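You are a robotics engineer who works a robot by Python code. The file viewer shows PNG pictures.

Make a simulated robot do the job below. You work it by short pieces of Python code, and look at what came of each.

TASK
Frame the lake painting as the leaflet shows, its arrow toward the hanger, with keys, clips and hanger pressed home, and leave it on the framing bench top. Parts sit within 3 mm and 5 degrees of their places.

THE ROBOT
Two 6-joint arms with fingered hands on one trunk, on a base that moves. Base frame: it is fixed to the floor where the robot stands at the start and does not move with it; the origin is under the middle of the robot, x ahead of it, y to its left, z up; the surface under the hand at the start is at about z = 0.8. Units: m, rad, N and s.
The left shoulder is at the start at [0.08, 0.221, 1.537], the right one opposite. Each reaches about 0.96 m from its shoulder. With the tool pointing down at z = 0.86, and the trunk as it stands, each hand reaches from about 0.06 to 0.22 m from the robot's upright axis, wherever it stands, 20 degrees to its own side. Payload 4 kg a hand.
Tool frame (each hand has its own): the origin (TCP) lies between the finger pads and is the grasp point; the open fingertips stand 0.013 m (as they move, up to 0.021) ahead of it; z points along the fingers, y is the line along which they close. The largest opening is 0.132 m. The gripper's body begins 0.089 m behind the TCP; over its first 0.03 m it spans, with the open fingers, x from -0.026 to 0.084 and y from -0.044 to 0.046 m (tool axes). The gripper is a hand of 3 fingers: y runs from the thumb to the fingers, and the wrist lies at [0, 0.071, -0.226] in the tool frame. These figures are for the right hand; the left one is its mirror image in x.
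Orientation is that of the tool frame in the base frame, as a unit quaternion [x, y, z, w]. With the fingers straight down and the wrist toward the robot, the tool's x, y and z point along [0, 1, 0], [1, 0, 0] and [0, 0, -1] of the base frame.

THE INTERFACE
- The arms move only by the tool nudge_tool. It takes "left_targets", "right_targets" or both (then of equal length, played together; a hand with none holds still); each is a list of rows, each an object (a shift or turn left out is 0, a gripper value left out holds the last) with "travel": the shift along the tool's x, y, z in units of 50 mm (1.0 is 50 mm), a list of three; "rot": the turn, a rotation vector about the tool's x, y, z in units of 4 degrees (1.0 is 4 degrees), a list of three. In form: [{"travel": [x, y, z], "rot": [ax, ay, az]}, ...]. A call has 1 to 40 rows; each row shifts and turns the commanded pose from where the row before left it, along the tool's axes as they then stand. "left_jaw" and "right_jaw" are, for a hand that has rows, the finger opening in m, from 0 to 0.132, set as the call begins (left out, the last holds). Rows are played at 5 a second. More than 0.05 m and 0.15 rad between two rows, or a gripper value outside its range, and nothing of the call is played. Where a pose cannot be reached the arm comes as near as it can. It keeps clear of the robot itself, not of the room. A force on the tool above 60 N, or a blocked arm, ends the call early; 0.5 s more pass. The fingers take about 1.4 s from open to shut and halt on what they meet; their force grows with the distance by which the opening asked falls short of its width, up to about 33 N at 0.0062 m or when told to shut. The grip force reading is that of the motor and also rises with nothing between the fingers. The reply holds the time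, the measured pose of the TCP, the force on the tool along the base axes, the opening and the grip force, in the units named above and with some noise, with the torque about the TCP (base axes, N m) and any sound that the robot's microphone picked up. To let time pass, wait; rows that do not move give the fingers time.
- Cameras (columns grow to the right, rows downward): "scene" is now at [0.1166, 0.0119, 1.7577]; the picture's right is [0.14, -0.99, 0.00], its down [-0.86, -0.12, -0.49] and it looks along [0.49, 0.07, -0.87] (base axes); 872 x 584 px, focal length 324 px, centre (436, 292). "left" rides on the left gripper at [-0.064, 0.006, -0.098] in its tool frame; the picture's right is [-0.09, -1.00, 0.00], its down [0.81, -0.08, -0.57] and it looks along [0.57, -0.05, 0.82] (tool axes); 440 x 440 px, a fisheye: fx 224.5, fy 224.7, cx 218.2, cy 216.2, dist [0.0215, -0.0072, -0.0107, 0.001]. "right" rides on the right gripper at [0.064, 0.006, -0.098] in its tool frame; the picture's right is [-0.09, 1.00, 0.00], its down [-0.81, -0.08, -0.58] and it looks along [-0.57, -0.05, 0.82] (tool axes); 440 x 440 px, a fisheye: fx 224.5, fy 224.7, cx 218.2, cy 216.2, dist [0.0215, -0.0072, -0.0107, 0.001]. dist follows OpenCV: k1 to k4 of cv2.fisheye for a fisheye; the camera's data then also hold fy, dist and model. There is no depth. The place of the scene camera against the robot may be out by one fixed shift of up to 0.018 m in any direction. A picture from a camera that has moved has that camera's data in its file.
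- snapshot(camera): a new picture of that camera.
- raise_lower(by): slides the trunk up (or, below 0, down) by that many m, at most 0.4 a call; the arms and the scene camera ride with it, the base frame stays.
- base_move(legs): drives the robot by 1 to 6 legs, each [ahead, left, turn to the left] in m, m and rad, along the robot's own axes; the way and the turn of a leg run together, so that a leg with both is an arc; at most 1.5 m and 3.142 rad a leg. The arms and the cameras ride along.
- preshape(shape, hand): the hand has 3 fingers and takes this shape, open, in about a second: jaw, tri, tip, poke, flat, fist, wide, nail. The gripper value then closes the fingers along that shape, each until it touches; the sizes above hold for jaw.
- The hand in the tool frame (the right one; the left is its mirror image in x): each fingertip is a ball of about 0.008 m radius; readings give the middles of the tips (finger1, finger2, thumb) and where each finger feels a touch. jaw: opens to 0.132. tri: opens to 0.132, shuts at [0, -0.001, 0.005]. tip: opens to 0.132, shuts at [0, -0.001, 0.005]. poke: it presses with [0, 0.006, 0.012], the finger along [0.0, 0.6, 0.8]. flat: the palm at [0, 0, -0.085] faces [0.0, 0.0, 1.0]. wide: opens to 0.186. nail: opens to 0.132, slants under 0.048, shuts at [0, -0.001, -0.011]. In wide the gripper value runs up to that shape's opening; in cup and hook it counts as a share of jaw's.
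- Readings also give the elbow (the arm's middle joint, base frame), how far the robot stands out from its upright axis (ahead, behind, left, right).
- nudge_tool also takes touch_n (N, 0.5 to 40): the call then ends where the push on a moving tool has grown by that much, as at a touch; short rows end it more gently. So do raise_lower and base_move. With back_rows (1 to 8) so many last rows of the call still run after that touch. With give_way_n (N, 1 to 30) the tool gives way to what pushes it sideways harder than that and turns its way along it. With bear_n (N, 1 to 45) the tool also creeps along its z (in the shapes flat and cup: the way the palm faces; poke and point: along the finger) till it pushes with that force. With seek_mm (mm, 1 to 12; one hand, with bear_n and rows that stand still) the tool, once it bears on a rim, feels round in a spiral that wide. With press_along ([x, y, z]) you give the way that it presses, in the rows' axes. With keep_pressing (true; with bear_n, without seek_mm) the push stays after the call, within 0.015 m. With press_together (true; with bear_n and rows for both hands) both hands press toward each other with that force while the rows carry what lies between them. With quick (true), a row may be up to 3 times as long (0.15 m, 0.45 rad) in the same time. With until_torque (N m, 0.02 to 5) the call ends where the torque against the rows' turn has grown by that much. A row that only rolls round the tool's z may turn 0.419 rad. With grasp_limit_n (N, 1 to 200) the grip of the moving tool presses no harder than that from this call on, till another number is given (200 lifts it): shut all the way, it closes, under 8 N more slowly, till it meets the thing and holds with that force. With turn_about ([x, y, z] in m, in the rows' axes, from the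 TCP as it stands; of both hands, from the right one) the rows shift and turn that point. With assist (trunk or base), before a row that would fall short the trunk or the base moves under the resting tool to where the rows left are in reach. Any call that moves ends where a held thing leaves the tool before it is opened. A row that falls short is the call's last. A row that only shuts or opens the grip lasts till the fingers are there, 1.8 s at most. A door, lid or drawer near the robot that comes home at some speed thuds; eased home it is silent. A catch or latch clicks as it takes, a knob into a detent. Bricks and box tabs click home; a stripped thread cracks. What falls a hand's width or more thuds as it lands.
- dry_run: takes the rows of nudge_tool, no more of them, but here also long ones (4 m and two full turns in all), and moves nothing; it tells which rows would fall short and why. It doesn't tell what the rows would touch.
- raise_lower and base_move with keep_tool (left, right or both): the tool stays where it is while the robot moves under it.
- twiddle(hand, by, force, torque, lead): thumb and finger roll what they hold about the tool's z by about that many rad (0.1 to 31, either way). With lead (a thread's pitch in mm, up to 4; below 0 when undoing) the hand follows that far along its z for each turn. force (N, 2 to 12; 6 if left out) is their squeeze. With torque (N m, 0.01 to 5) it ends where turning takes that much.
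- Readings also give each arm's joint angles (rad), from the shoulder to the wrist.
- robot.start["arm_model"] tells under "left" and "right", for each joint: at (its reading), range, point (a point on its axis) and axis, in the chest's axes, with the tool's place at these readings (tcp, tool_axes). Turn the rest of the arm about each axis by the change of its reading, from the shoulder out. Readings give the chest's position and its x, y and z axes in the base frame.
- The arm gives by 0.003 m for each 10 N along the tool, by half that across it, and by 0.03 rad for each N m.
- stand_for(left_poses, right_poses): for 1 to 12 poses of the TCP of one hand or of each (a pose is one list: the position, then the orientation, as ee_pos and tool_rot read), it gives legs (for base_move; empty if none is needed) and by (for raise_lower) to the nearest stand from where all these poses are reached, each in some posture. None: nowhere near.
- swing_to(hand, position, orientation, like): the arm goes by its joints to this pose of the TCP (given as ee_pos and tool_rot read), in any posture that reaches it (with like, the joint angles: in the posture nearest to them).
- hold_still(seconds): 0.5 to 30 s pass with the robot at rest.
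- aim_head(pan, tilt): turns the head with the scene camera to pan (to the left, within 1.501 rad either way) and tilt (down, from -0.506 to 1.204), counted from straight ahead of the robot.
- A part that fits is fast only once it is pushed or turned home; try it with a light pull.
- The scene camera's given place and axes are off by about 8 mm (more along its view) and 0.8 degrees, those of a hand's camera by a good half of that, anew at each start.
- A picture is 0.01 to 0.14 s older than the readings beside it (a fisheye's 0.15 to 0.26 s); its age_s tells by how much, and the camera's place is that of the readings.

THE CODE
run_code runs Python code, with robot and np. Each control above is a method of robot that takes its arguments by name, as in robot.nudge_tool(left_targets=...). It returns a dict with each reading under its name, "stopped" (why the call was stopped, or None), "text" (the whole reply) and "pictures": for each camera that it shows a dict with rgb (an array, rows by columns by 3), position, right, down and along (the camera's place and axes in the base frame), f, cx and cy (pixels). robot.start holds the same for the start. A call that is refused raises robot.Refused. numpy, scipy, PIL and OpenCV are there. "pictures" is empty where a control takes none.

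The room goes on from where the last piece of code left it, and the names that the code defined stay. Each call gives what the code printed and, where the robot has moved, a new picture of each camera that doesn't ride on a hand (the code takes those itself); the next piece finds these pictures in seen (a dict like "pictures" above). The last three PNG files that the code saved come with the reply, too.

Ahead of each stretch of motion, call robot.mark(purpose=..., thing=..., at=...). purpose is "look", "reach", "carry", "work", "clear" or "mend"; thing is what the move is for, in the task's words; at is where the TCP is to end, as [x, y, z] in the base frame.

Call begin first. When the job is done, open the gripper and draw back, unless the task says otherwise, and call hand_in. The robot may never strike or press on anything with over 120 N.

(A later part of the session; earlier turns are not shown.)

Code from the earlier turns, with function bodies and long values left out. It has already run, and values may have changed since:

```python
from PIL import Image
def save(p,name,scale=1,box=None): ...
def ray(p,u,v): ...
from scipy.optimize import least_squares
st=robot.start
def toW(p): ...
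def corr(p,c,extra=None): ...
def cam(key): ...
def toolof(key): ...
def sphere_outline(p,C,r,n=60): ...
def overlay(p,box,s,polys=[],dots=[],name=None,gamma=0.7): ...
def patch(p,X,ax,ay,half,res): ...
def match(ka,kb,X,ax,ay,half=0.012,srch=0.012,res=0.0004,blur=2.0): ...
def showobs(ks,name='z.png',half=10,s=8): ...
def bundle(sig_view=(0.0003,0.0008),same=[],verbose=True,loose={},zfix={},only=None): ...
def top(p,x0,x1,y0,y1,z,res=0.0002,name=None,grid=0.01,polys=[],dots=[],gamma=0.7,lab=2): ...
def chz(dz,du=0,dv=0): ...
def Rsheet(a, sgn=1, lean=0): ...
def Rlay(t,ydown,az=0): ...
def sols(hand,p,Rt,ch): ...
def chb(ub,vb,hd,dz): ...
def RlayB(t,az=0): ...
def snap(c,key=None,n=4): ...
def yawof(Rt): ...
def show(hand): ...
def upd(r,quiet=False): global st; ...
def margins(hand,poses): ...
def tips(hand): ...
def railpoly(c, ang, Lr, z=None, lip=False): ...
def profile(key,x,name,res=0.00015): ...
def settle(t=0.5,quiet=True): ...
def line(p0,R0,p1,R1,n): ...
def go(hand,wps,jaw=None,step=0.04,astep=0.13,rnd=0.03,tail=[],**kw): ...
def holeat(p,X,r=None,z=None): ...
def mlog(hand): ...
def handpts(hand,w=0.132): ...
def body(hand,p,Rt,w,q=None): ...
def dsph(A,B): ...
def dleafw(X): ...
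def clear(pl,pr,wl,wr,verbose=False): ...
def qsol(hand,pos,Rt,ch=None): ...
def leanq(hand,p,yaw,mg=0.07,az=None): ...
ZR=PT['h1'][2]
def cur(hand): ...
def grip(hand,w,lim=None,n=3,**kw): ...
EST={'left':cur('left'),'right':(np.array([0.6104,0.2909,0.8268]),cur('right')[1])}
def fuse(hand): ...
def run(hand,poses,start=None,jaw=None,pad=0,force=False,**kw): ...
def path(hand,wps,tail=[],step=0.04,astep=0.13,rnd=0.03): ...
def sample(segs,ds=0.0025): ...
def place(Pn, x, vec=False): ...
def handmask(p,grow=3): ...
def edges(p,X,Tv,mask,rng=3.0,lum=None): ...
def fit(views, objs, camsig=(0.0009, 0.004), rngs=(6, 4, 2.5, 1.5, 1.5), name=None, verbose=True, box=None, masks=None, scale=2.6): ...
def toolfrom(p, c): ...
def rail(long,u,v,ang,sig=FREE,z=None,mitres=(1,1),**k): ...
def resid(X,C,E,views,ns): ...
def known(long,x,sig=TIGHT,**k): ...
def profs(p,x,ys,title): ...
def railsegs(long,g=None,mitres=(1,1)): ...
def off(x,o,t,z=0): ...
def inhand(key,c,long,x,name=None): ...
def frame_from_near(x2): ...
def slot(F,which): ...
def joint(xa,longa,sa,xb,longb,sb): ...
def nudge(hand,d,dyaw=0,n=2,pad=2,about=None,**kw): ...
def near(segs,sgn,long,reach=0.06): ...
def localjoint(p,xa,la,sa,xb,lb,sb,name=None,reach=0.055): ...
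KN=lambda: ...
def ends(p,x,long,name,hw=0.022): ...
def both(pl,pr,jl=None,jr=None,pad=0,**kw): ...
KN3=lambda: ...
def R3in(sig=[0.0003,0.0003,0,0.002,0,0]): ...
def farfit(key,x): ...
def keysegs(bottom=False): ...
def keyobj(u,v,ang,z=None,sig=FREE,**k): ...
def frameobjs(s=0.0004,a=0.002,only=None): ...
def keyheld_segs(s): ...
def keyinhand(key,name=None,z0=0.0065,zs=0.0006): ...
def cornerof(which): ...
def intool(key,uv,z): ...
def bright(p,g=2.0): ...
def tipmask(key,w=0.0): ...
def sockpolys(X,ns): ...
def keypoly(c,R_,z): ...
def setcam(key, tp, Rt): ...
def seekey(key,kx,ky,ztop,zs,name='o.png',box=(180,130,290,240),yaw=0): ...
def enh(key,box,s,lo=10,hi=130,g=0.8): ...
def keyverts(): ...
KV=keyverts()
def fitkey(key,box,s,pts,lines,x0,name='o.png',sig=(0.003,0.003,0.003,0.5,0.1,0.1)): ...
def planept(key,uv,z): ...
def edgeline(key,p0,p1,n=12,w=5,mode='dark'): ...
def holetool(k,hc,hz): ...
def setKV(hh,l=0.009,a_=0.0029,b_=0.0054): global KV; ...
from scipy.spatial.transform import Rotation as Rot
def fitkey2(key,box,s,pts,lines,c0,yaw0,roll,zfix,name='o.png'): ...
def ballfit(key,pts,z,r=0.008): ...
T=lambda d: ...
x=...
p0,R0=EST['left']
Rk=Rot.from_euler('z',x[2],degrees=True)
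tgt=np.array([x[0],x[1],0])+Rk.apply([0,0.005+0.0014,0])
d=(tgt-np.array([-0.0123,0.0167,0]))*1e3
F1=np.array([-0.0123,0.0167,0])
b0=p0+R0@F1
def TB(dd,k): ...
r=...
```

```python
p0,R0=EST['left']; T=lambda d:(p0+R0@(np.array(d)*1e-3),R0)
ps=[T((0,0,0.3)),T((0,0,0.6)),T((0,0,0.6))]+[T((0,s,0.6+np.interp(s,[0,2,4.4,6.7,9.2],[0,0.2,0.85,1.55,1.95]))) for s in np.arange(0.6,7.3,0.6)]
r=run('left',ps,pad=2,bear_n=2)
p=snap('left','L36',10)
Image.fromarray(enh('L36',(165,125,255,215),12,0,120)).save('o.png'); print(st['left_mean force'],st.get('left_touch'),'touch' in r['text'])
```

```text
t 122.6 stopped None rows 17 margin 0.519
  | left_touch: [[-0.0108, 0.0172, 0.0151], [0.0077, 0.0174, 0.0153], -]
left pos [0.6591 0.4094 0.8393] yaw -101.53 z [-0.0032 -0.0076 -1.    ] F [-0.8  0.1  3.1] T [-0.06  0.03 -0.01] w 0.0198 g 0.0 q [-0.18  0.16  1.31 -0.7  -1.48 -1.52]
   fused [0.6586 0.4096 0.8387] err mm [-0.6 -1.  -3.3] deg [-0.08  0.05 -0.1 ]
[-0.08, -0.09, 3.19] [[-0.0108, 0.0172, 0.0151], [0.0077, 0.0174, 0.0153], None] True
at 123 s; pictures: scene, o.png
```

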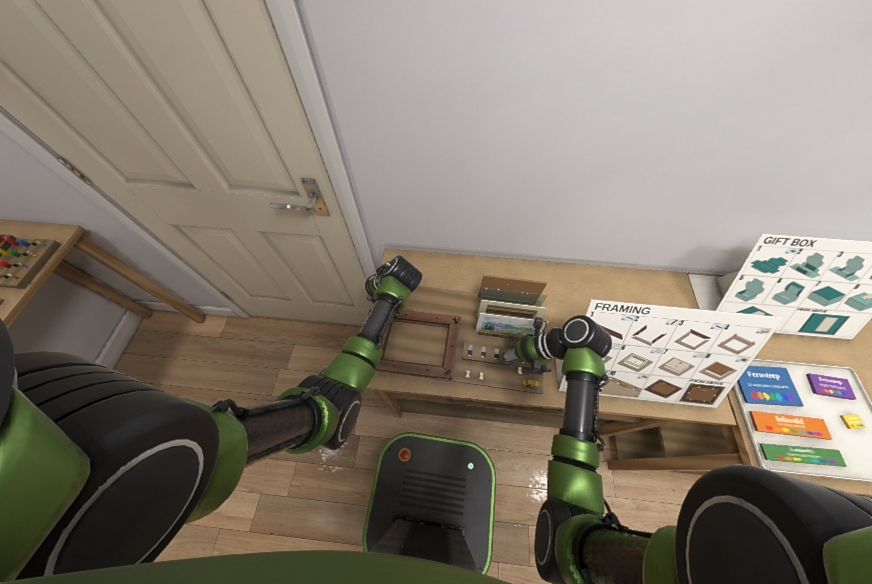

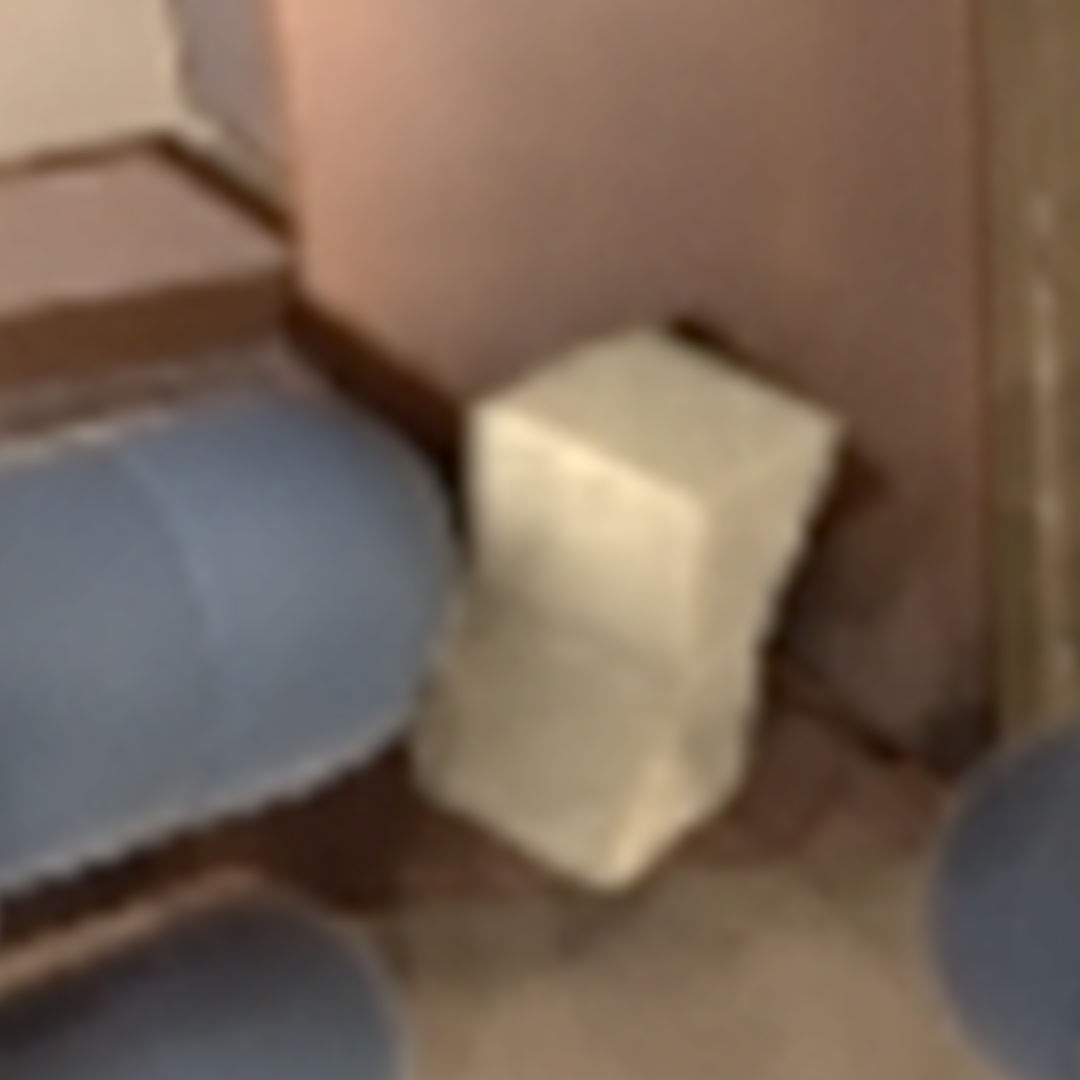

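```python
x=fitkey('L36',np.array((165,125,255,215)),12,[(5,(703,495)),(0,(845,420)),(3,(615,895)),(2,(745,785)),(4,(690,675)),(6,(650,325))],[((11,5),[(520,415)]),((9,3),[(450,808)])],np.array([-0.012,0.0015,0.0088,-0.95,0,0]),sig=(0.003,0.003,0.0005,0.5,0.1,0.15))
PK=(x[:3]+Rot.from_rotvec(x[3:]).apply(KV))*1e3; print(PK.round(1)); print(Rot.from_rotvec(x[3:]).as_euler('xyz',degrees=True))
```

```text
centre mm [-10.9   2.1   8.6] rot deg [-57.1  -6.5   3.5] sd [0.3 0.1 0.5] [1.4 1.2 1. ] res [ 0.1  0.2 -0.   0.3 -0.2 -1.   0.6  0.6  0.1  0.5 -1.2  0.7 -0.4 -1.1  0.4  0.2 -0.4 -0.1 -1.1  0.4]
[[-19.3  -5.9   9.9]
 [-10.3  -3.6   8.4]
 [ -1.4  -4.   11. ]
 [ -1.4   1.8   2. ]
 [-10.3  -0.5   3.5]
 [-19.3  -0.    0.8]
 [-20.5   2.4  15.2]
 [-11.5   4.7  13.7]
 [ -2.6   4.3  16.4]
 [ -2.6  10.2   7.4]
 [-11.6   7.9   8.9]
 [-20.5   8.3   6.2]]
[-57.3407  -3.8007   5.9526]
at 123 s; pictures: o.png
```

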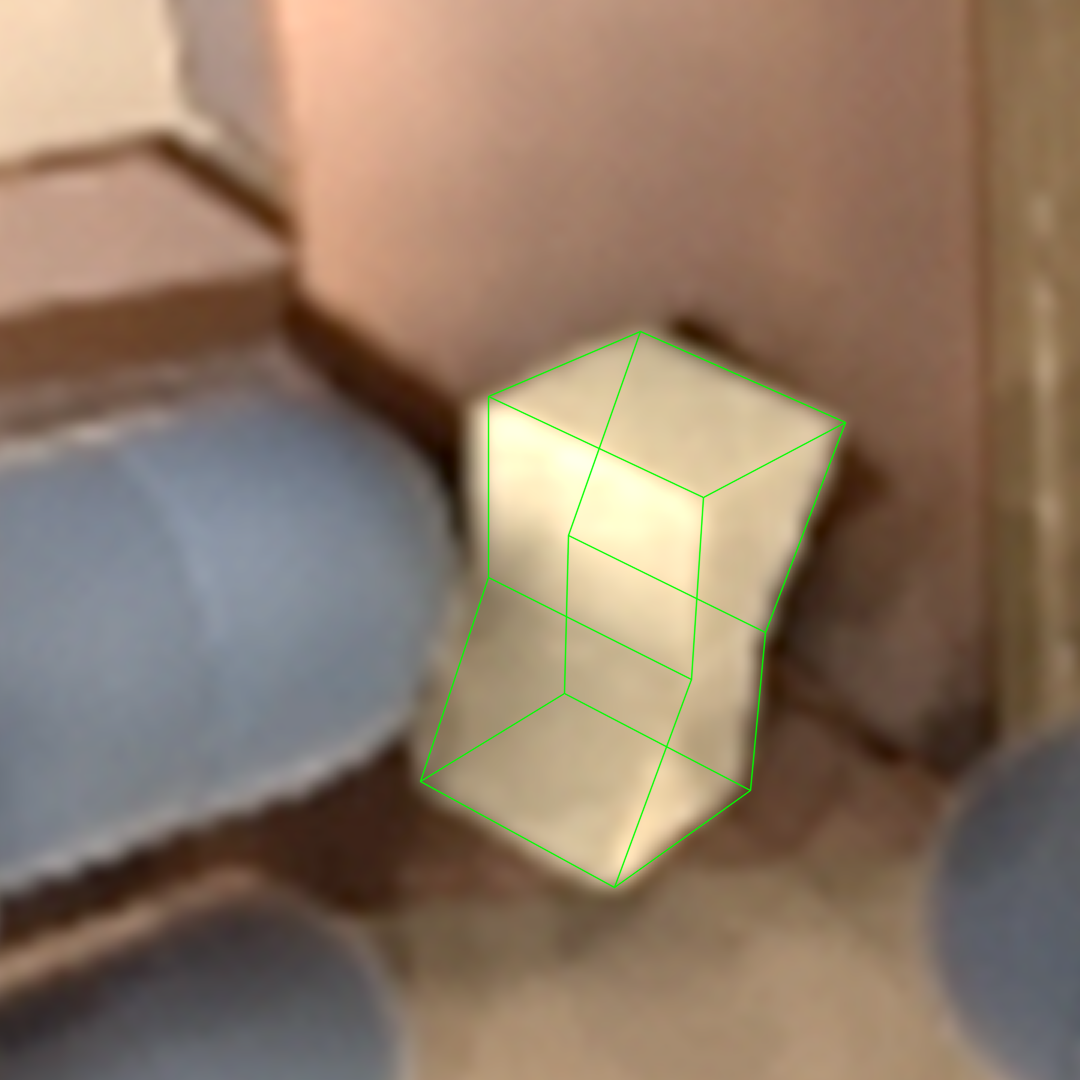

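```python
p0,R0=EST['left']; T=lambda d:(p0+R0@(np.array(d)*1e-3),R0)
r=run('left',[T((0,1.5,-8)),T((0,1,-17))],pad=0)
R1=Rot.from_euler('z',-3,degrees=True).as_matrix()@R0
ridge=p0+R0@np.array([-0.01035,0.0005,0]); p1=ridge-R1@np.array([-0.00065,0.01725+0.040,0]); p1[2]=p0[2]+0.0175
pa,Ra=EST['left']
r=run('left',[(pa,Ra)]+line(pa,Ra,p1,R1,5),jaw=0.10,pad=3)
print(tips('left'))
p=snap('left','L37',10)
save(cam('L37'),'L37.png',2.5)
Image.fromarray(enh('L37',(85,140,175,230),12,0,130)).save('o.png')
```

```text
t 123.5 stopped None rows 2 margin 0.487
left pos [0.6585 0.4089 0.855 ] yaw -101.41 z [-0.0009 -0.0059 -1.    ] F [-0.5 -0.1  0.9] T [-0.01 -0.01  0.01] w 0.0204 g 0.1 q [-0.19  0.15  1.38 -0.69 -1.52 -1.55]
   fused [0.6582 0.4096 0.8554] err mm [-0.3  0.8 -0.4] deg [ 0.07 -0.16  0.08]
t 126.1 stopped None rows 9 margin 0.487
left pos [0.6624 0.467  0.8564] yaw -104.62 z [-0.0015 -0.0079 -1.    ] F [0.2 0.3 0.4] T [ 0.01 -0.01  0.01] w 0.1009 g 0.2 q [-0.05  0.13  1.4  -0.68 -1.41 -1.7 ]
   fused [0.6621 0.4672 0.8561] err mm [-1.3  0.7 -0.1] deg [-0.09 -0.12 -0.2 ]
[[-0.012   0.0565  0.0056]
 [ 0.0121  0.0583  0.0062]
 [-0.0002 -0.0597  0.0044]]
at 126 s; pictures: scene, L37.png, o.png
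```

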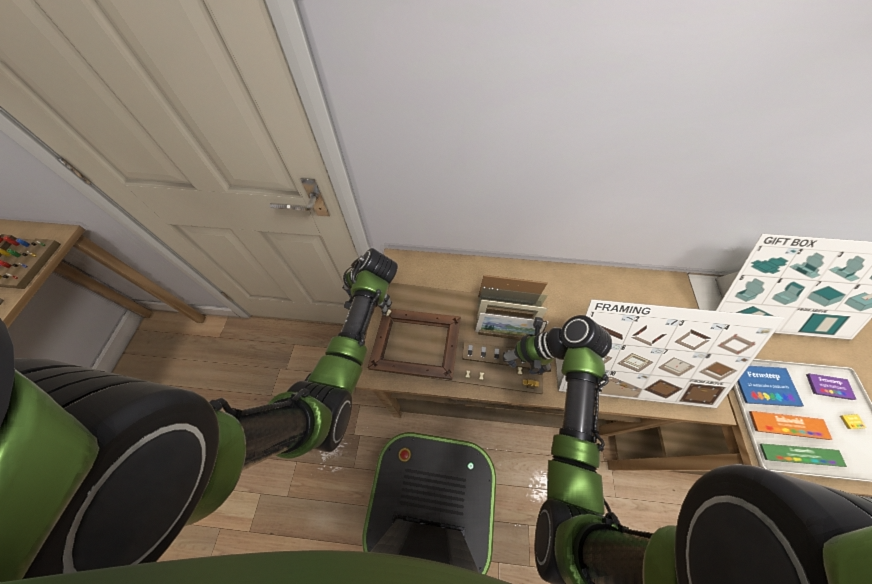

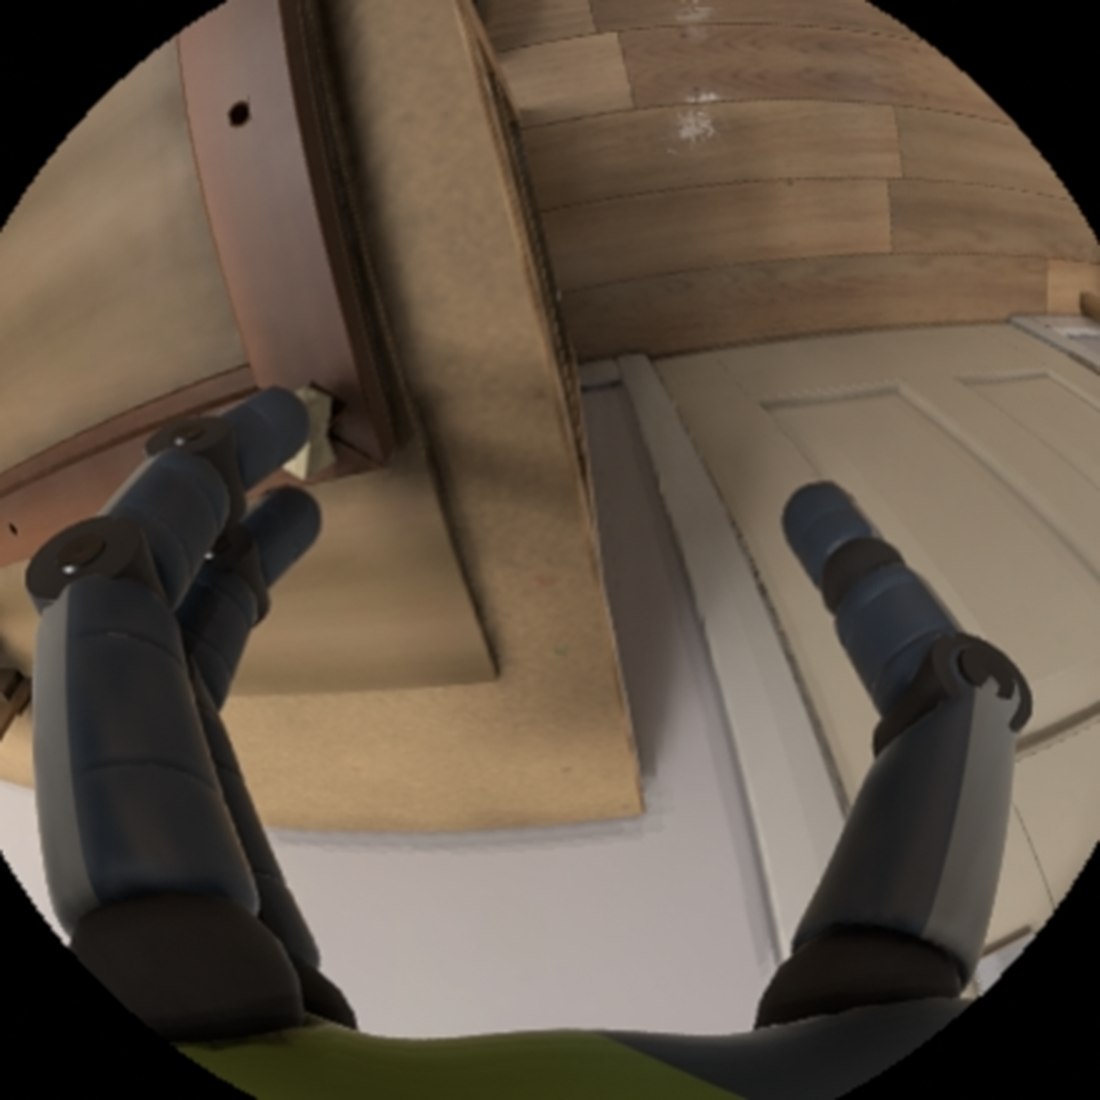

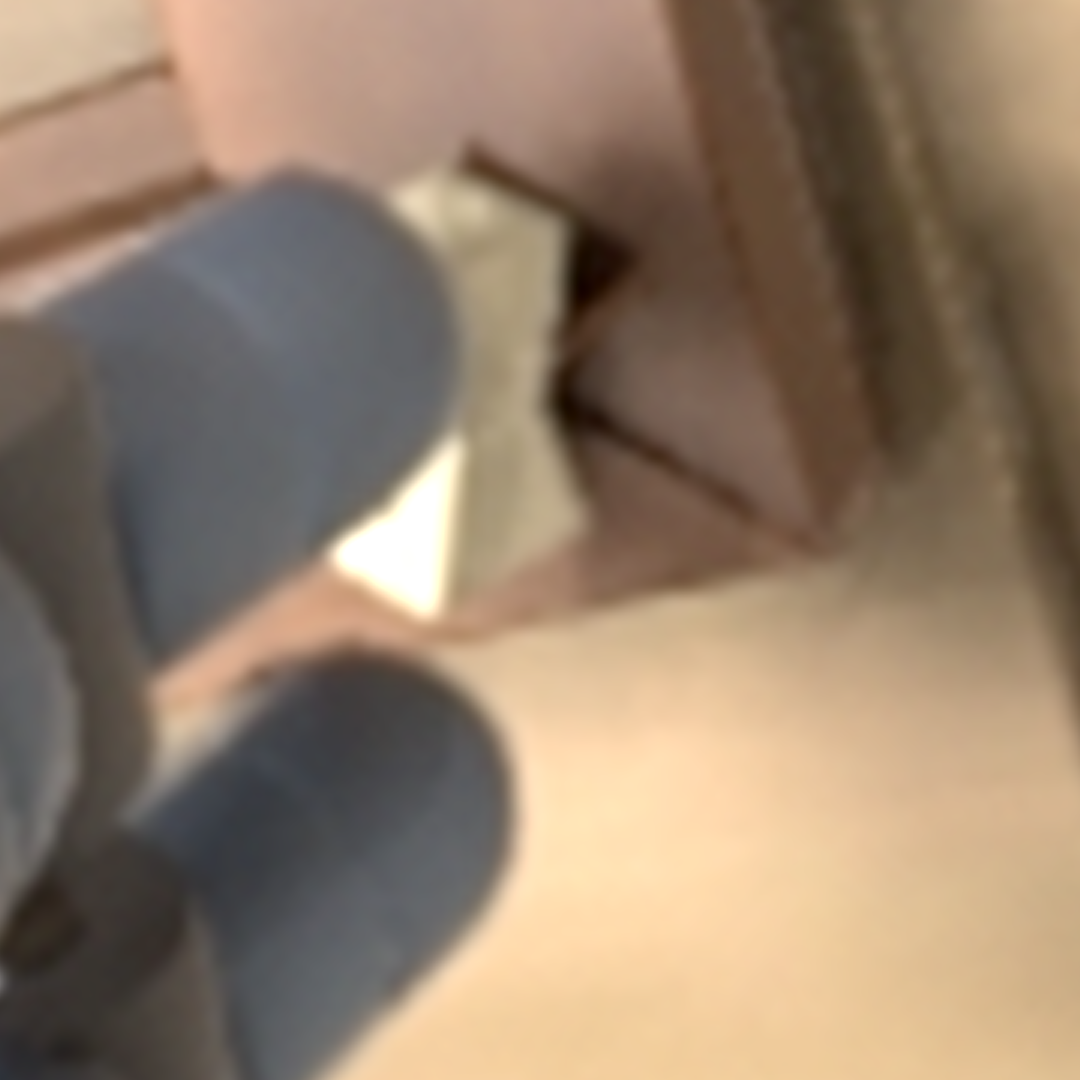

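```python
x=fitkey('L37',np.array((85,140,175,230)),12,[(3,(437,622)),(2,(590,525)),(0,(575,220)),(1,(548,390)),(6,(455,168))],[((9,3),[(345,565)]),((4,3),[(462,450)])],np.array([-0.001,0.058,0.0259,-1.0,-0.08,0.03]),sig=(0.003,0.003,0.0004,0.05,0.05,0.1))
PK=(x[:3]+Rot.from_rotvec(x[3:]).apply(KV))*1e3; print(PK.round(1))
def ballfit(key,pts,z,c0,r=0.008):
    tp,Rt=toolof(key); pp=cam(key); o=Rt.T@(pp['position']-tp); D=[Rt.T@ray(pp,*q) for q in pts]; D=[d/np.linalg.norm(d) for d in D]
    def f(c): c=np.r_[c,z]-o; return [np.linalg.norm(c-d*(c@d))-r for d in D]
    s=least_squares(f,c0,x_scale=1e-3); return (s.x*1e3).round(1),(s.fun*1e3).round(2)
q=lambda x,y:(85+x/12,140+y/12)
print(ballfit('L37',[q(462,350),q(440,260),q(380,200),q(440,440),q(330,172)],0.0052,(-0.012,0.057)))
print(ballfit('L37',[q(517,810),q(495,720),q(440,670),q(480,915),q(380,648)],0.0058,(0.012,0.057)))
```

```text
centre mm [-1.4 59.2 25.9] rot deg [-59.3  -4.9   1.2] sd [0.3 0.2 0.4] [1.9 2.1 1.5] res [ 0.  -0.7  0.7  0.7  0.1 -0.2 -0.   0.9 -0.3 -0.4 -0.4  0.5 -0.1  0.4  0.  -0.7 -0.1 -0.1]
[[-10.1  51.7  27.5]
 [ -1.   53.5  25.9]
 [  7.9  52.7  28.6]
 [  8.1  58.2  19.3]
 [ -0.9  56.4  20.9]
 [ -9.8  57.2  18.2]
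 [-10.9  60.3  32.5]
 [ -1.8  62.   30.9]
 [  7.1  61.3  33.6]
 [  7.3  66.8  24.3]
 [ -1.7  65.   26. ]
 [-10.6  65.8  23.3]]
(array([-12.5,  57.4]), array([ 0.02,  0.07, -0.12, -0.03,  0.06]))
(array([11. , 58.1]), array([ 0.02,  0.2 , -0.05, -0.16, -0.16]))
at 126 s; pictures: o.png
```

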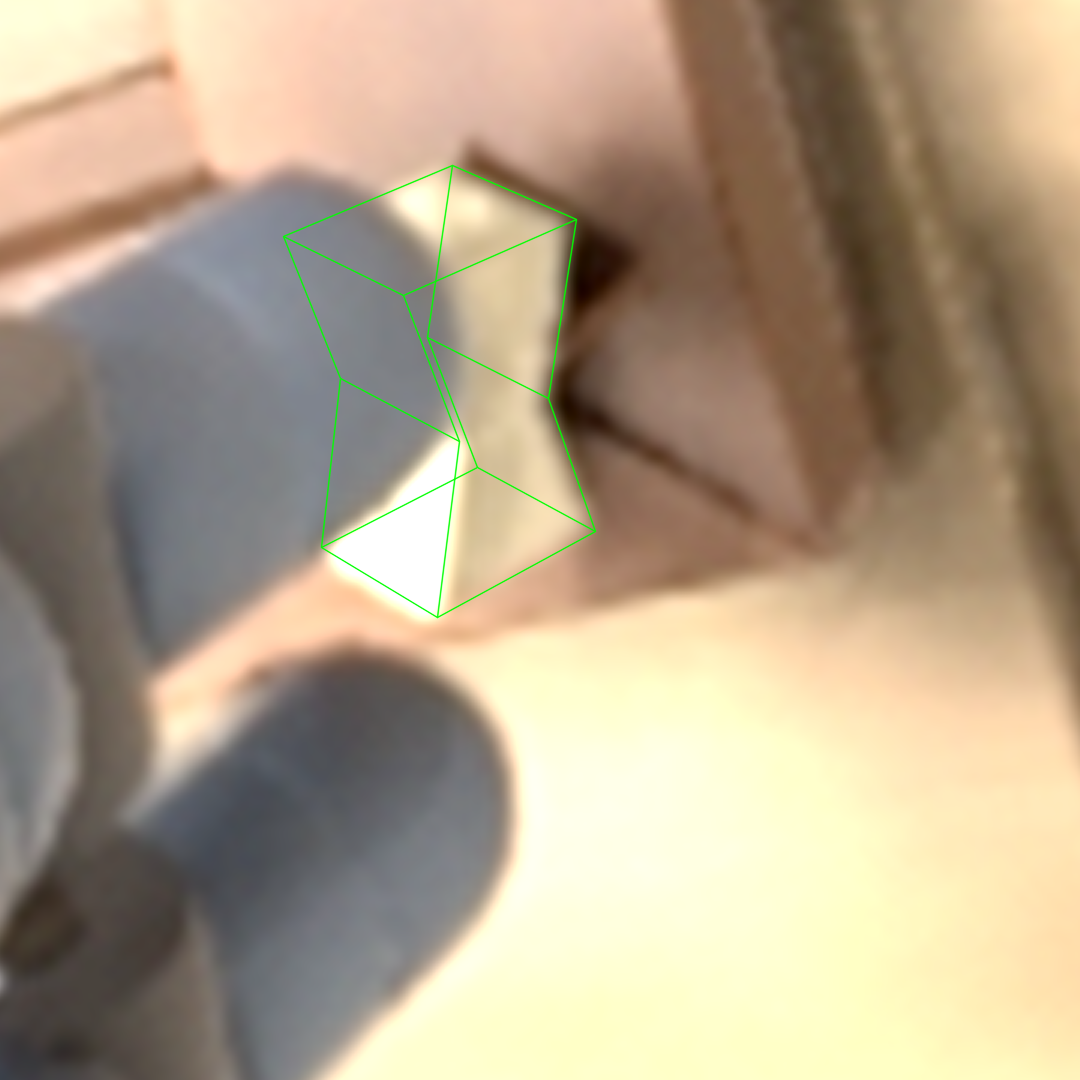

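```python
def inx(key,uv,xx):
    tp,Rt=toolof(key); p=cam(key); o=Rt.T@(p['position']-tp); d=Rt.T@ray(p,*uv); return (o+d*(xx-o[0])/d[0])*1e3
for xx in (-0.020,-0.022):
    for k,js,b in (('L31',[(353,424),(197,530)],(16.7,4.9)),('L37',[(190,437),(85,553)],(57.4,5.2)),('L22',[(402,423),(245,523)],(9.3,5.5))):
        J=[inx(k,np.array(j)/2.5,xx) for j in js]; print(xx,k,[j.round(1) for j in J],'distal angle from horizontal %.0f len %.1f'%(np.degrees(np.arctan2(b[1]-J[0][2],J[0][1]-b[0])),np.hypot(b[1]-J[0][2],J[0][1]-b[0])),'mid %.0f len %.1f'%(np.degrees(np.arctan2(J[0][2]-J[1][2],J[1][1]-J[0][1])),np.hypot(J[0][2]-J[1][2],J[1][1]-J[0][1])))
save(cam('L37'),'o.png',8,box=(290,170,400,290))
```

```text
-0.02 L31 [array([-20. ,  34.1,  -9.6]), array([-20. ,  45.6, -41.7])] distal angle from horizontal 40 len 22.7 mid 70 len 34.1
-0.02 L37 [array([-20. ,  62.2, -16.2]), array([-20. ,  60.3, -48.4])] distal angle from horizontal 77 len 21.9 mid 93 len 32.3
-0.02 L22 [array([-20. ,  26. ,  -8.4]), array([-20. ,  39.6, -39.4])] distal angle from horizontal 40 len 21.7 mid 66 len 33.9
-0.022 L31 [array([-22. ,  32.6, -14. ]), array([-22. ,  43.5, -44.3])] distal angle from horizontal 50 len 24.7 mid 70 len 32.3
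-0.022 L37 [array([-22. ,  59.2, -20.2]), array([-22. ,  57.4, -50.7])] distal angle from horizontal 86 len 25.4 mid 93 len 30.6
-0.022 L22 [array([-22. ,  25. , -12.8]), array([-22. ,  37.8, -42.2])] distal angle from horizontal 49 len 24.1 mid 66 len 32.1
at 126 s; pictures: o.png
```

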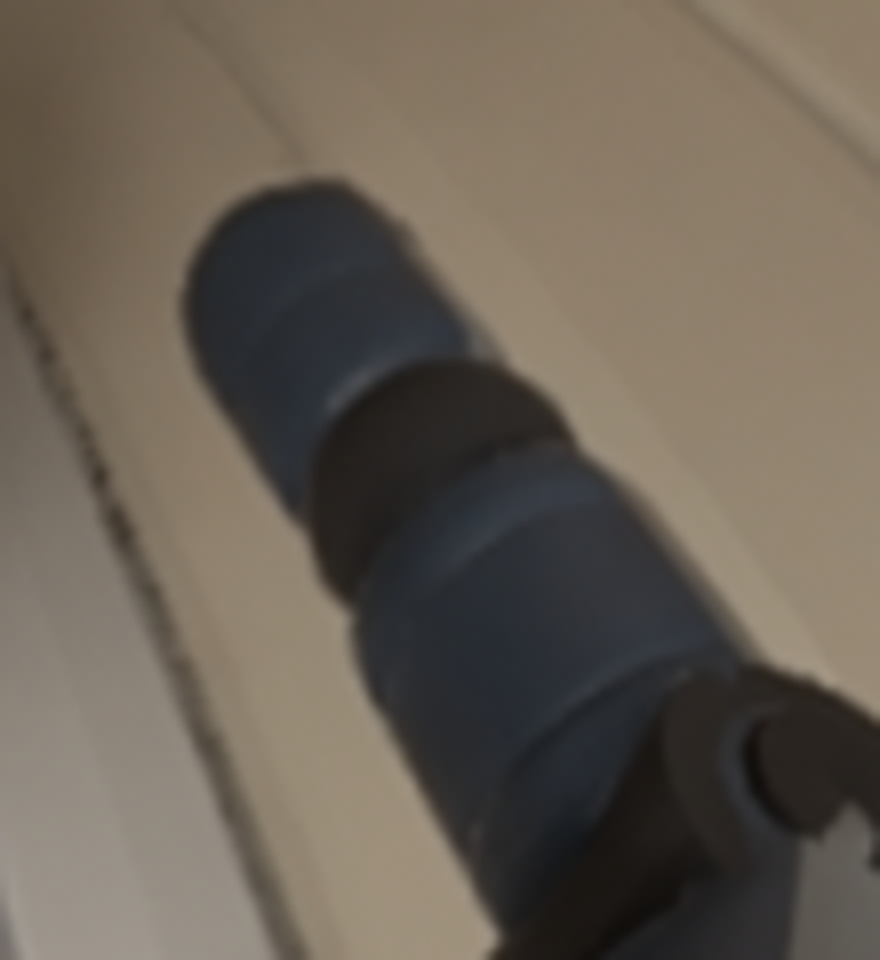

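```python
p0,R0=EST['left']; T=lambda d:(p0+R0@(np.array(d)*1e-3),R0)
r=run('left',[T((0,-0.3,3)),T((0,-0.5,5.0)),T((0,-0.5,5.8))],pad=1)
print(st['left_wrist_force'],'touch' in r['text'])
p0,R0=EST['left']
ps=[T((0,0,0.3)),T((0,0,0.6)),T((0,0,0.6))]+[T((0,s,0.6-np.interp(s,[0,2,4,7],[0,0.4,0.5,0.2]))) for s in np.arange(0.7,7.1,0.7)]
r=run('left',ps,pad=2,bear_n=2)
p=snap('left','L38',10)
Image.fromarray(enh('L38',(85,140,175,230),12,0,150)).save('o.png'); print(st['left_mean force'])
```

```text
t 127.0 stopped None rows 4 margin 0.574
  | left_touch: [[-0.0084, 0.0587, 0.0131], -, -]
left pos [0.6632 0.4671 0.8494] yaw -104.62 z [-0.0015 -0.0079 -1.    ] F [-0.1  0.   1.1] T [-0.02  0.03  0.  ] w 0.1009 g 0.2 q [-0.05  0.13  1.38 -0.69 -1.39 -1.69]
   fused [0.6637 0.4681 0.8498] err mm [ 0.7  0.9 -0.6] deg [-0.02  0.01  0.05]
[-0.1, 0.0, 1.1] True
t 130.4 stopped None rows 15 margin 0.571
  | left_touch: [[-0.0087, 0.0599, 0.0128], -, -]
left pos [0.661  0.4605 0.8479] yaw -104.62 z [-0.0015 -0.0079 -1.    ] F [-1.1  0.5  0.8] T [-0.03  0.02  0.01] w 0.1004 g 0.1 q [-0.07  0.13  1.38 -0.69 -1.4  -1.68]
   fused [0.6617 0.4609 0.8482] err mm [ 0.5  0.4 -1.8] deg [0.02 0.01 0.  ]
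[-0.14, -0.53, -0.02]
at 130 s; pictures: scene, o.png
```

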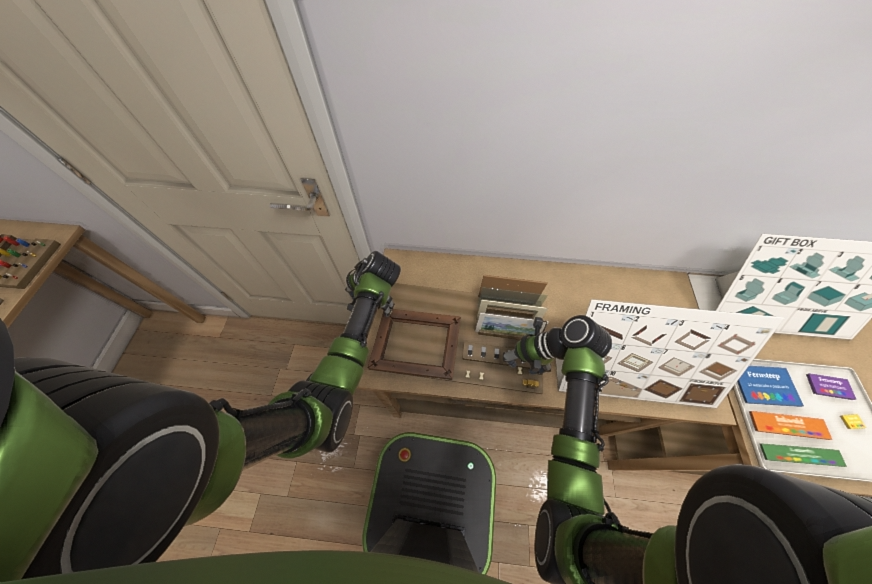

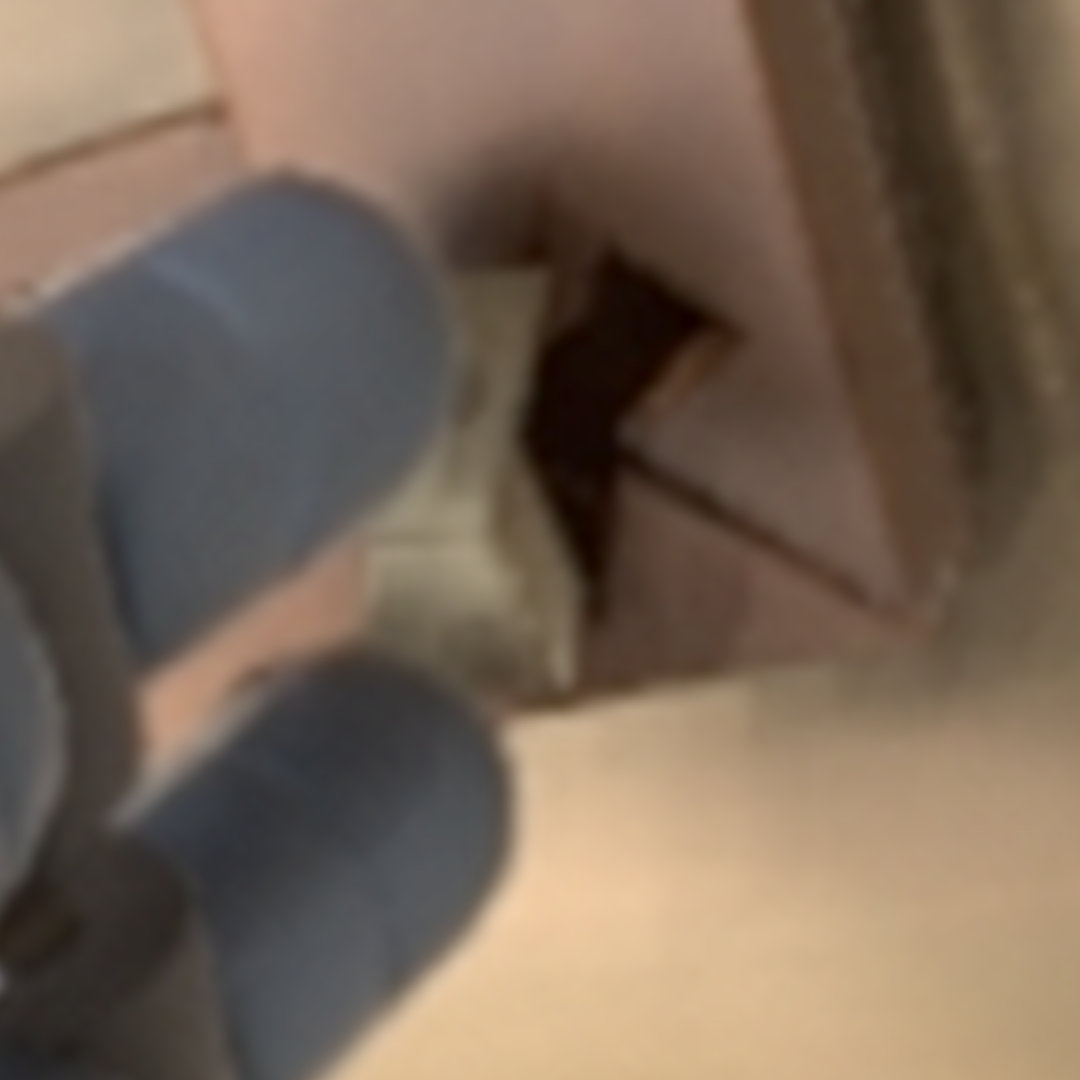

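```python
x=fitkey('L38',np.array((85,140,175,230)),12,[(2,(570,690)),(1,(490,540)),(4,(368,550)),(6,(550,268)),(7,(522,440)),(8,(582,592))],[((6,11),[(470,272)])],np.array([-0.001,0.057,0.0178,-0.2,0,-0.2]),sig=(0.003,0.003,0.0006,0.5,0.1,0.3))
PK=(x[:3]+Rot.from_rotvec(x[3:]).apply(KV))*1e3; print(PK.round(1))
for q in [(610,243),(742,335),(620,440),(600,620),(925,630)]: print(q,planept('L38',(85+q[0]/12,140+q[1]/12),0.0246).round(1))
```

```text
centre mm [ 0.2 56.  17.8] rot deg [-12.6  -1.7  -0.3] sd [0.3 0.3 0.6] [2.  1.9 1.7] res [-0.4  0.8  0.2 -0.3  0.5 -0.5 -0.3  0.1 -0.6 -0.3  0.6 -0.2 -0.3  0.4 -0.3 -0.  -0.  -0.3  0.7]
[[-8.7 49.7 13.8]
 [ 0.3 52.1 13.5]
 [ 9.3 49.7 14.4]
 [ 9.4 60.2 12. ]
 [ 0.3 57.8 12.3]
 [-8.6 60.2 11.5]
 [-9.  51.9 23.6]
 [ 0.  54.3 23.3]
 [ 9.  51.8 24.1]
 [ 9.1 62.4 21.8]
 [ 0.  59.9 22. ]
 [-8.9 62.4 21.2]]
(610, 243) [-10.   48.9  24.6]
(742, 335) [-5.4 42.5 24.6]
(620, 440) [ 0.5 49.3 24.6]
(600, 620) [11.  51.5 24.6]
(925, 630) [10.4 34.  24.6]
at 130 s; pictures: o.png
```

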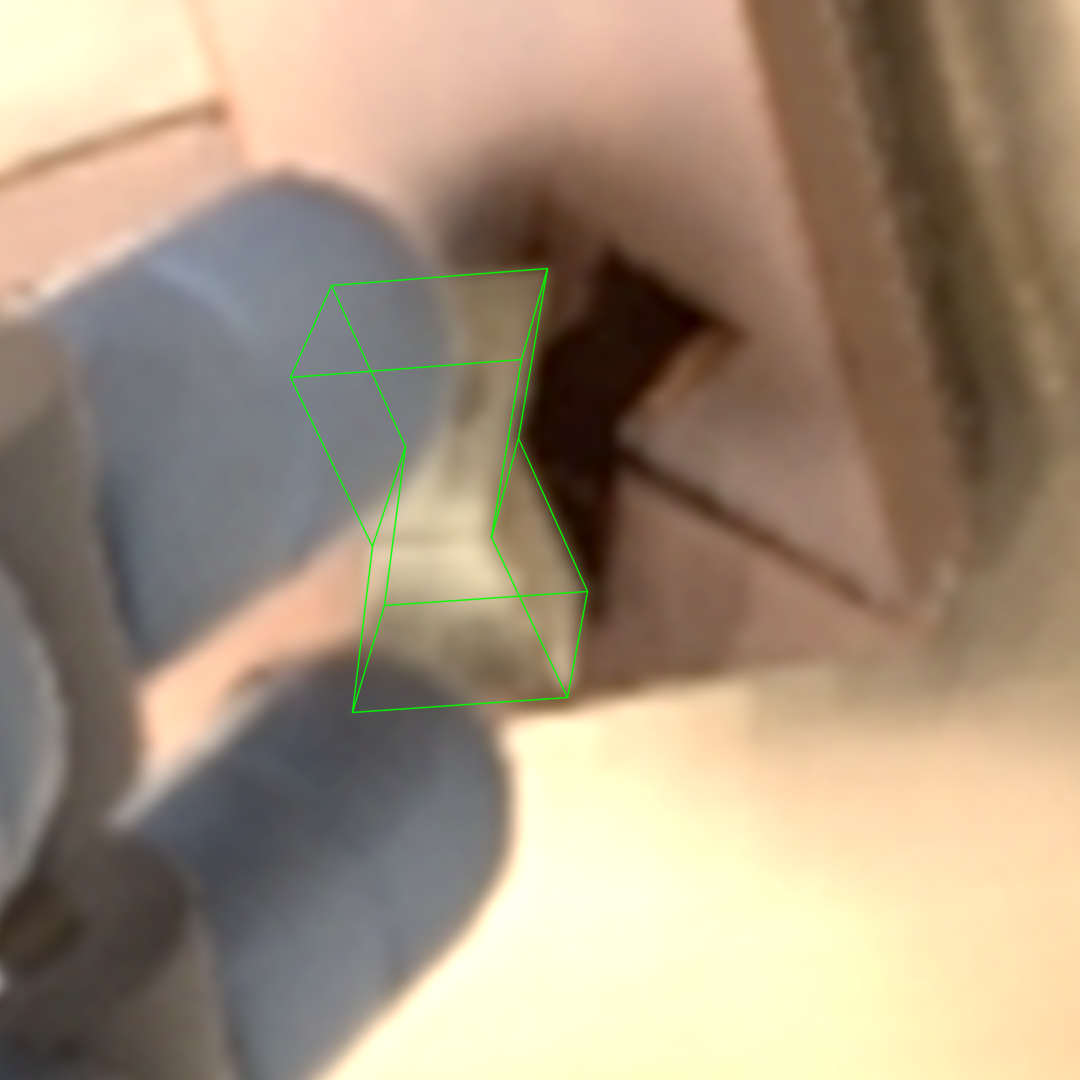

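```python
p0,R0=EST['left']; T=lambda d:(p0+R0@(np.array(d)*1e-3),R0)
r=run('left',[T((0,1.2,-0.6)),T((0,2,-3)),T((0,3,-12))],pad=0)
pa,Ra=EST['left']; p1=T((0.9,59,-12))[0]
r=run('left',line(pa,Ra,p1,R0,5),jaw=0.02,pad=3)
p=snap('left','L39',10)
Image.fromarray(enh('L39',(185,130,265,210),13,0,150)).save('o.png'); save(cam('L39'),'L39.png',2.5)
```

```text
t 131.4 stopped None rows 3 margin 0.572
left pos [0.6604 0.4566 0.8581] yaw -104.62 z [-0.0015 -0.0079 -1.    ] F [-0.2 -0.3  0.9] T [-0.03  0.   -0.01] w 0.101 g 0.0 q [-0.07  0.12  1.42 -0.69 -1.43 -1.69]
   fused [0.6609 0.4577 0.8585] err mm [-0.1 -0.4 -1.7] deg [ 0.03 -0.09 -0.04]
t 133.6 stopped None rows 8 margin 0.493
left pos [0.6478 0.4032 0.8603] yaw -104.62 z [-0.0015 -0.0079 -1.    ] F [ 0.3 -0.4  0.5] T [ 0.03 -0.    0.01] w 0.02 g 0.1 q [-0.21  0.11  1.44 -0.69 -1.52 -1.59]
   fused [0.6479 0.4037 0.8601] err mm [ 0.2  0.  -0.5] deg [0.06 0.01 0.03]
at 134 s; pictures: scene, o.png, L39.png
```

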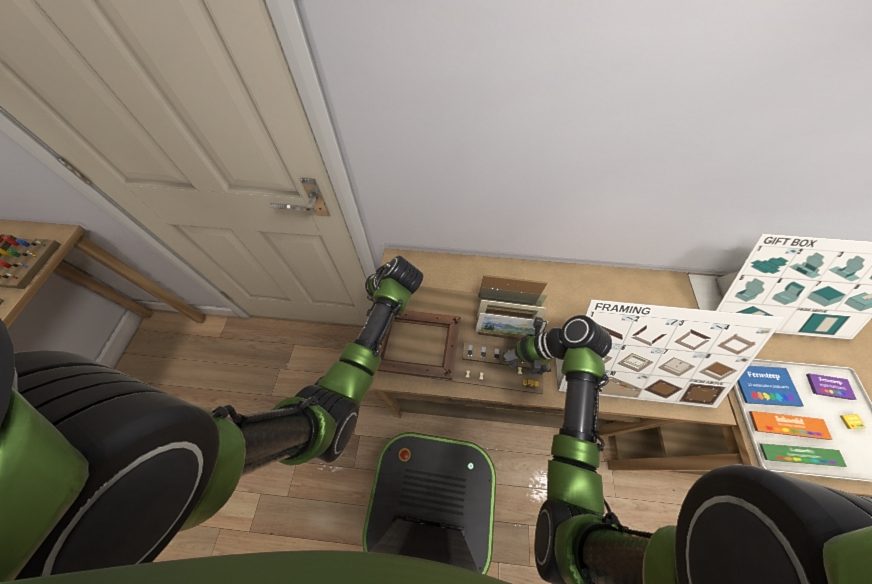

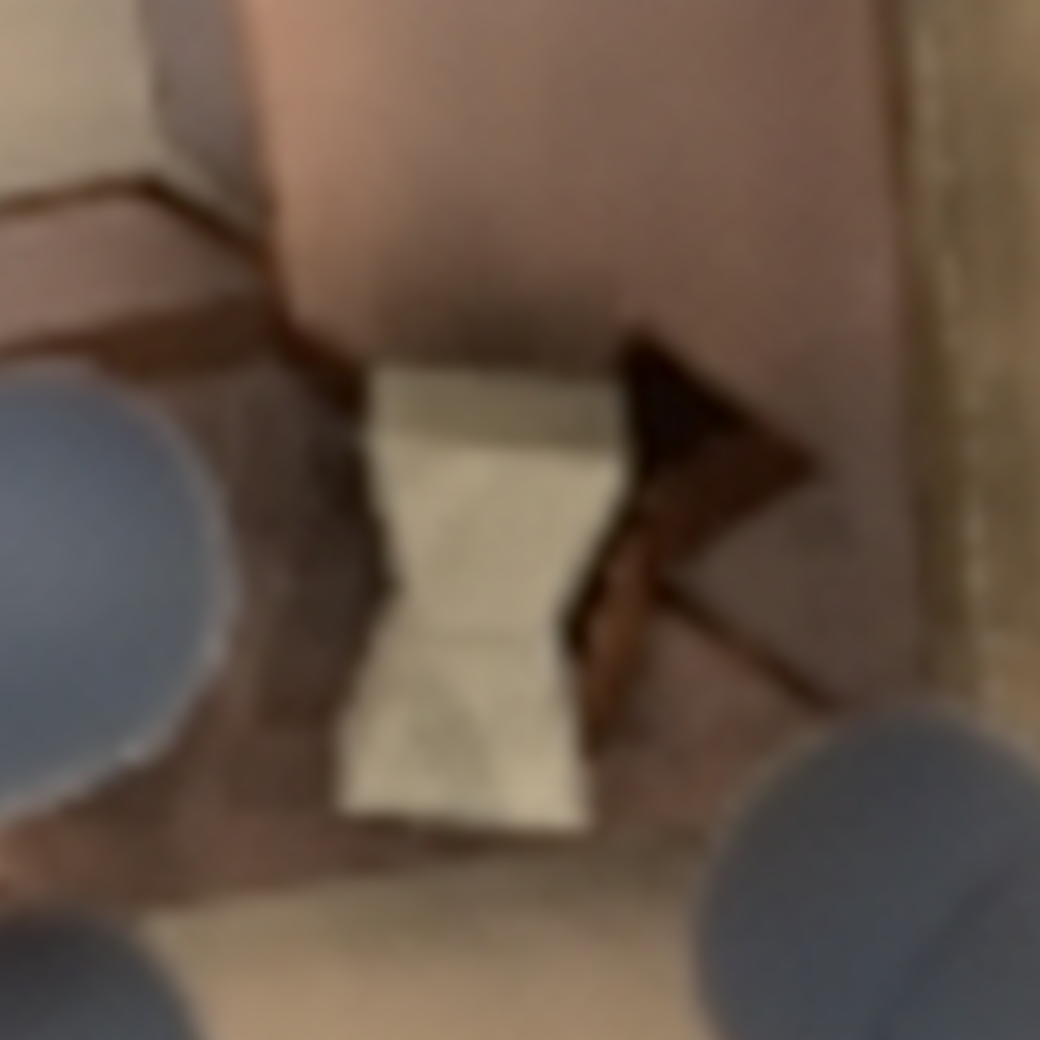

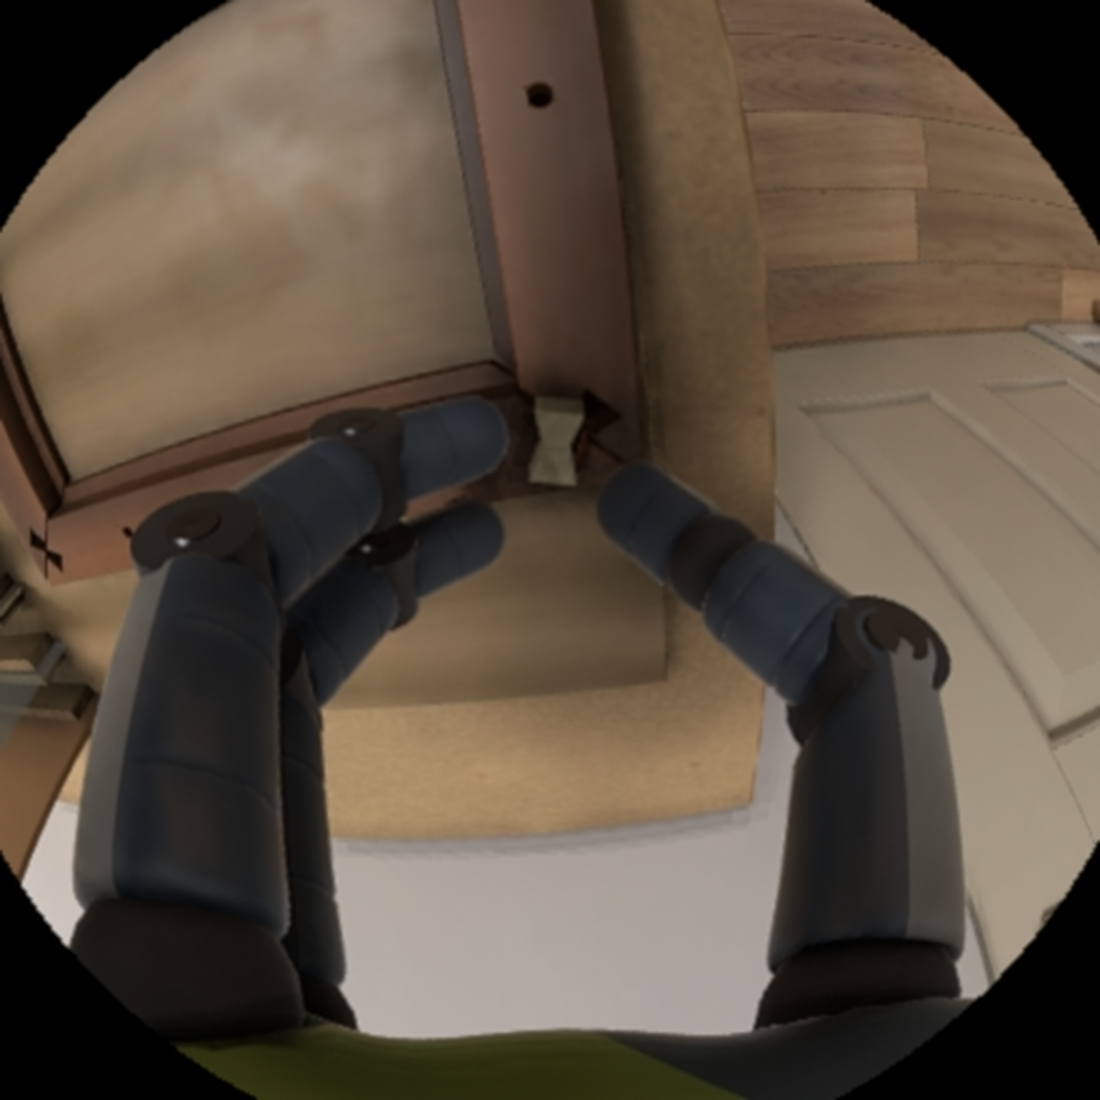

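```python
xk=fitkey2('L39',(185,130,265,210),13,[(0,(638,455)),(5,(365,432)),(2,(592,835)),(3,(338,815)),(1,(560,630)),(11,(368,363)),(6,(622,378))],[],(0,-0.001),0,0,0.0363-0.0065,name='o.png')
o=frameobjs(0.002,0.02,only=('R1','R3','R4'))
o['R3']['x']=[0.5718,0.4145,ZR,np.radians(88.6),0,0]; o['R4']['x']=[0.651,0.3095,ZR,np.radians(1.3),0,0]; o['R1']['x']=[0.572,0.205,ZR,np.radians(-90.5),0,0]
X,C,E=fit(['L39'],o,camsig=(0.0007,0.002),name='f.png',masks={'L39':tipmask('L39')})
print(toolfrom(C['L39'],'L')[0])
for w in ('FR','FL'):
    a,la,sa,b,lb,sb=cornerof(w); print(w,joint(X[a],la,sa,X[b],lb,sb))
for n,q in dict(nL=(636,328),nR=(822,465),w3=(668,570),w4=(660,600),fR=(605,752),m=(830,710)).items(): print(n,planept('L39',(185+q[0]/13,130+q[1]/13),0.0363).round(1))
s=snap('scene','S31',8); top(cam('S31'),0.45,0.70,0.16,0.46,ZR,res=0.0003,name='o2.png')
```

```text
centre mm [-1.3 -1.5 29.7] yaw -0.9 res [-1.4  0.5  1.3  1.2 -0.7 -1.7  1.6 -1.1 -1.3  1.5  1.5 -0.5 -0.9 -0.3 -0.3]
 cam L39 d mm [0.19 0.12 0.01] deg [0.19 0.12 0.01]
  R1 [0.5717 0.2054 0.8238] yaw -90.86  n 40 mad 0.12
  R3 [0.5692 0.4158 0.8238] yaw 88.02  n 95 mad 0.19
  R4 [0.6523 0.3069 0.8238] yaw 1.36  n 107 mad 0.30
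[0.648  0.4046 0.8598]
FR {'c': array([0.6523, 0.204 , 0.8238]), 'd': array([ 3.32, -2.03]), 'gap': 0.82, 'slide': -3.77, 'ang': 2.22, 'm': array([-0.7102,  0.704 ,  0.    ])}
FL {'c': array([0.6485, 0.4115, 0.8238]), 'd': array([ 1.03, -1.46]), 'gap': 1.75, 'slide': 0.24, 'ang': 3.34, 'm': array([-0.7109, -0.7032,  0.    ])}
nL [-12.3  -7.6  36.3]
nR [ -6.3 -17.2  36.3]
w3 [ -0.1 -10.6  36.3]
w4 [  1.5 -10.4  36.3]
fR [10.1 -8.7 36.3]
m [  6.6 -19.6  36.3]
at 134 s; pictures: o.png, f.png, o2.png
```

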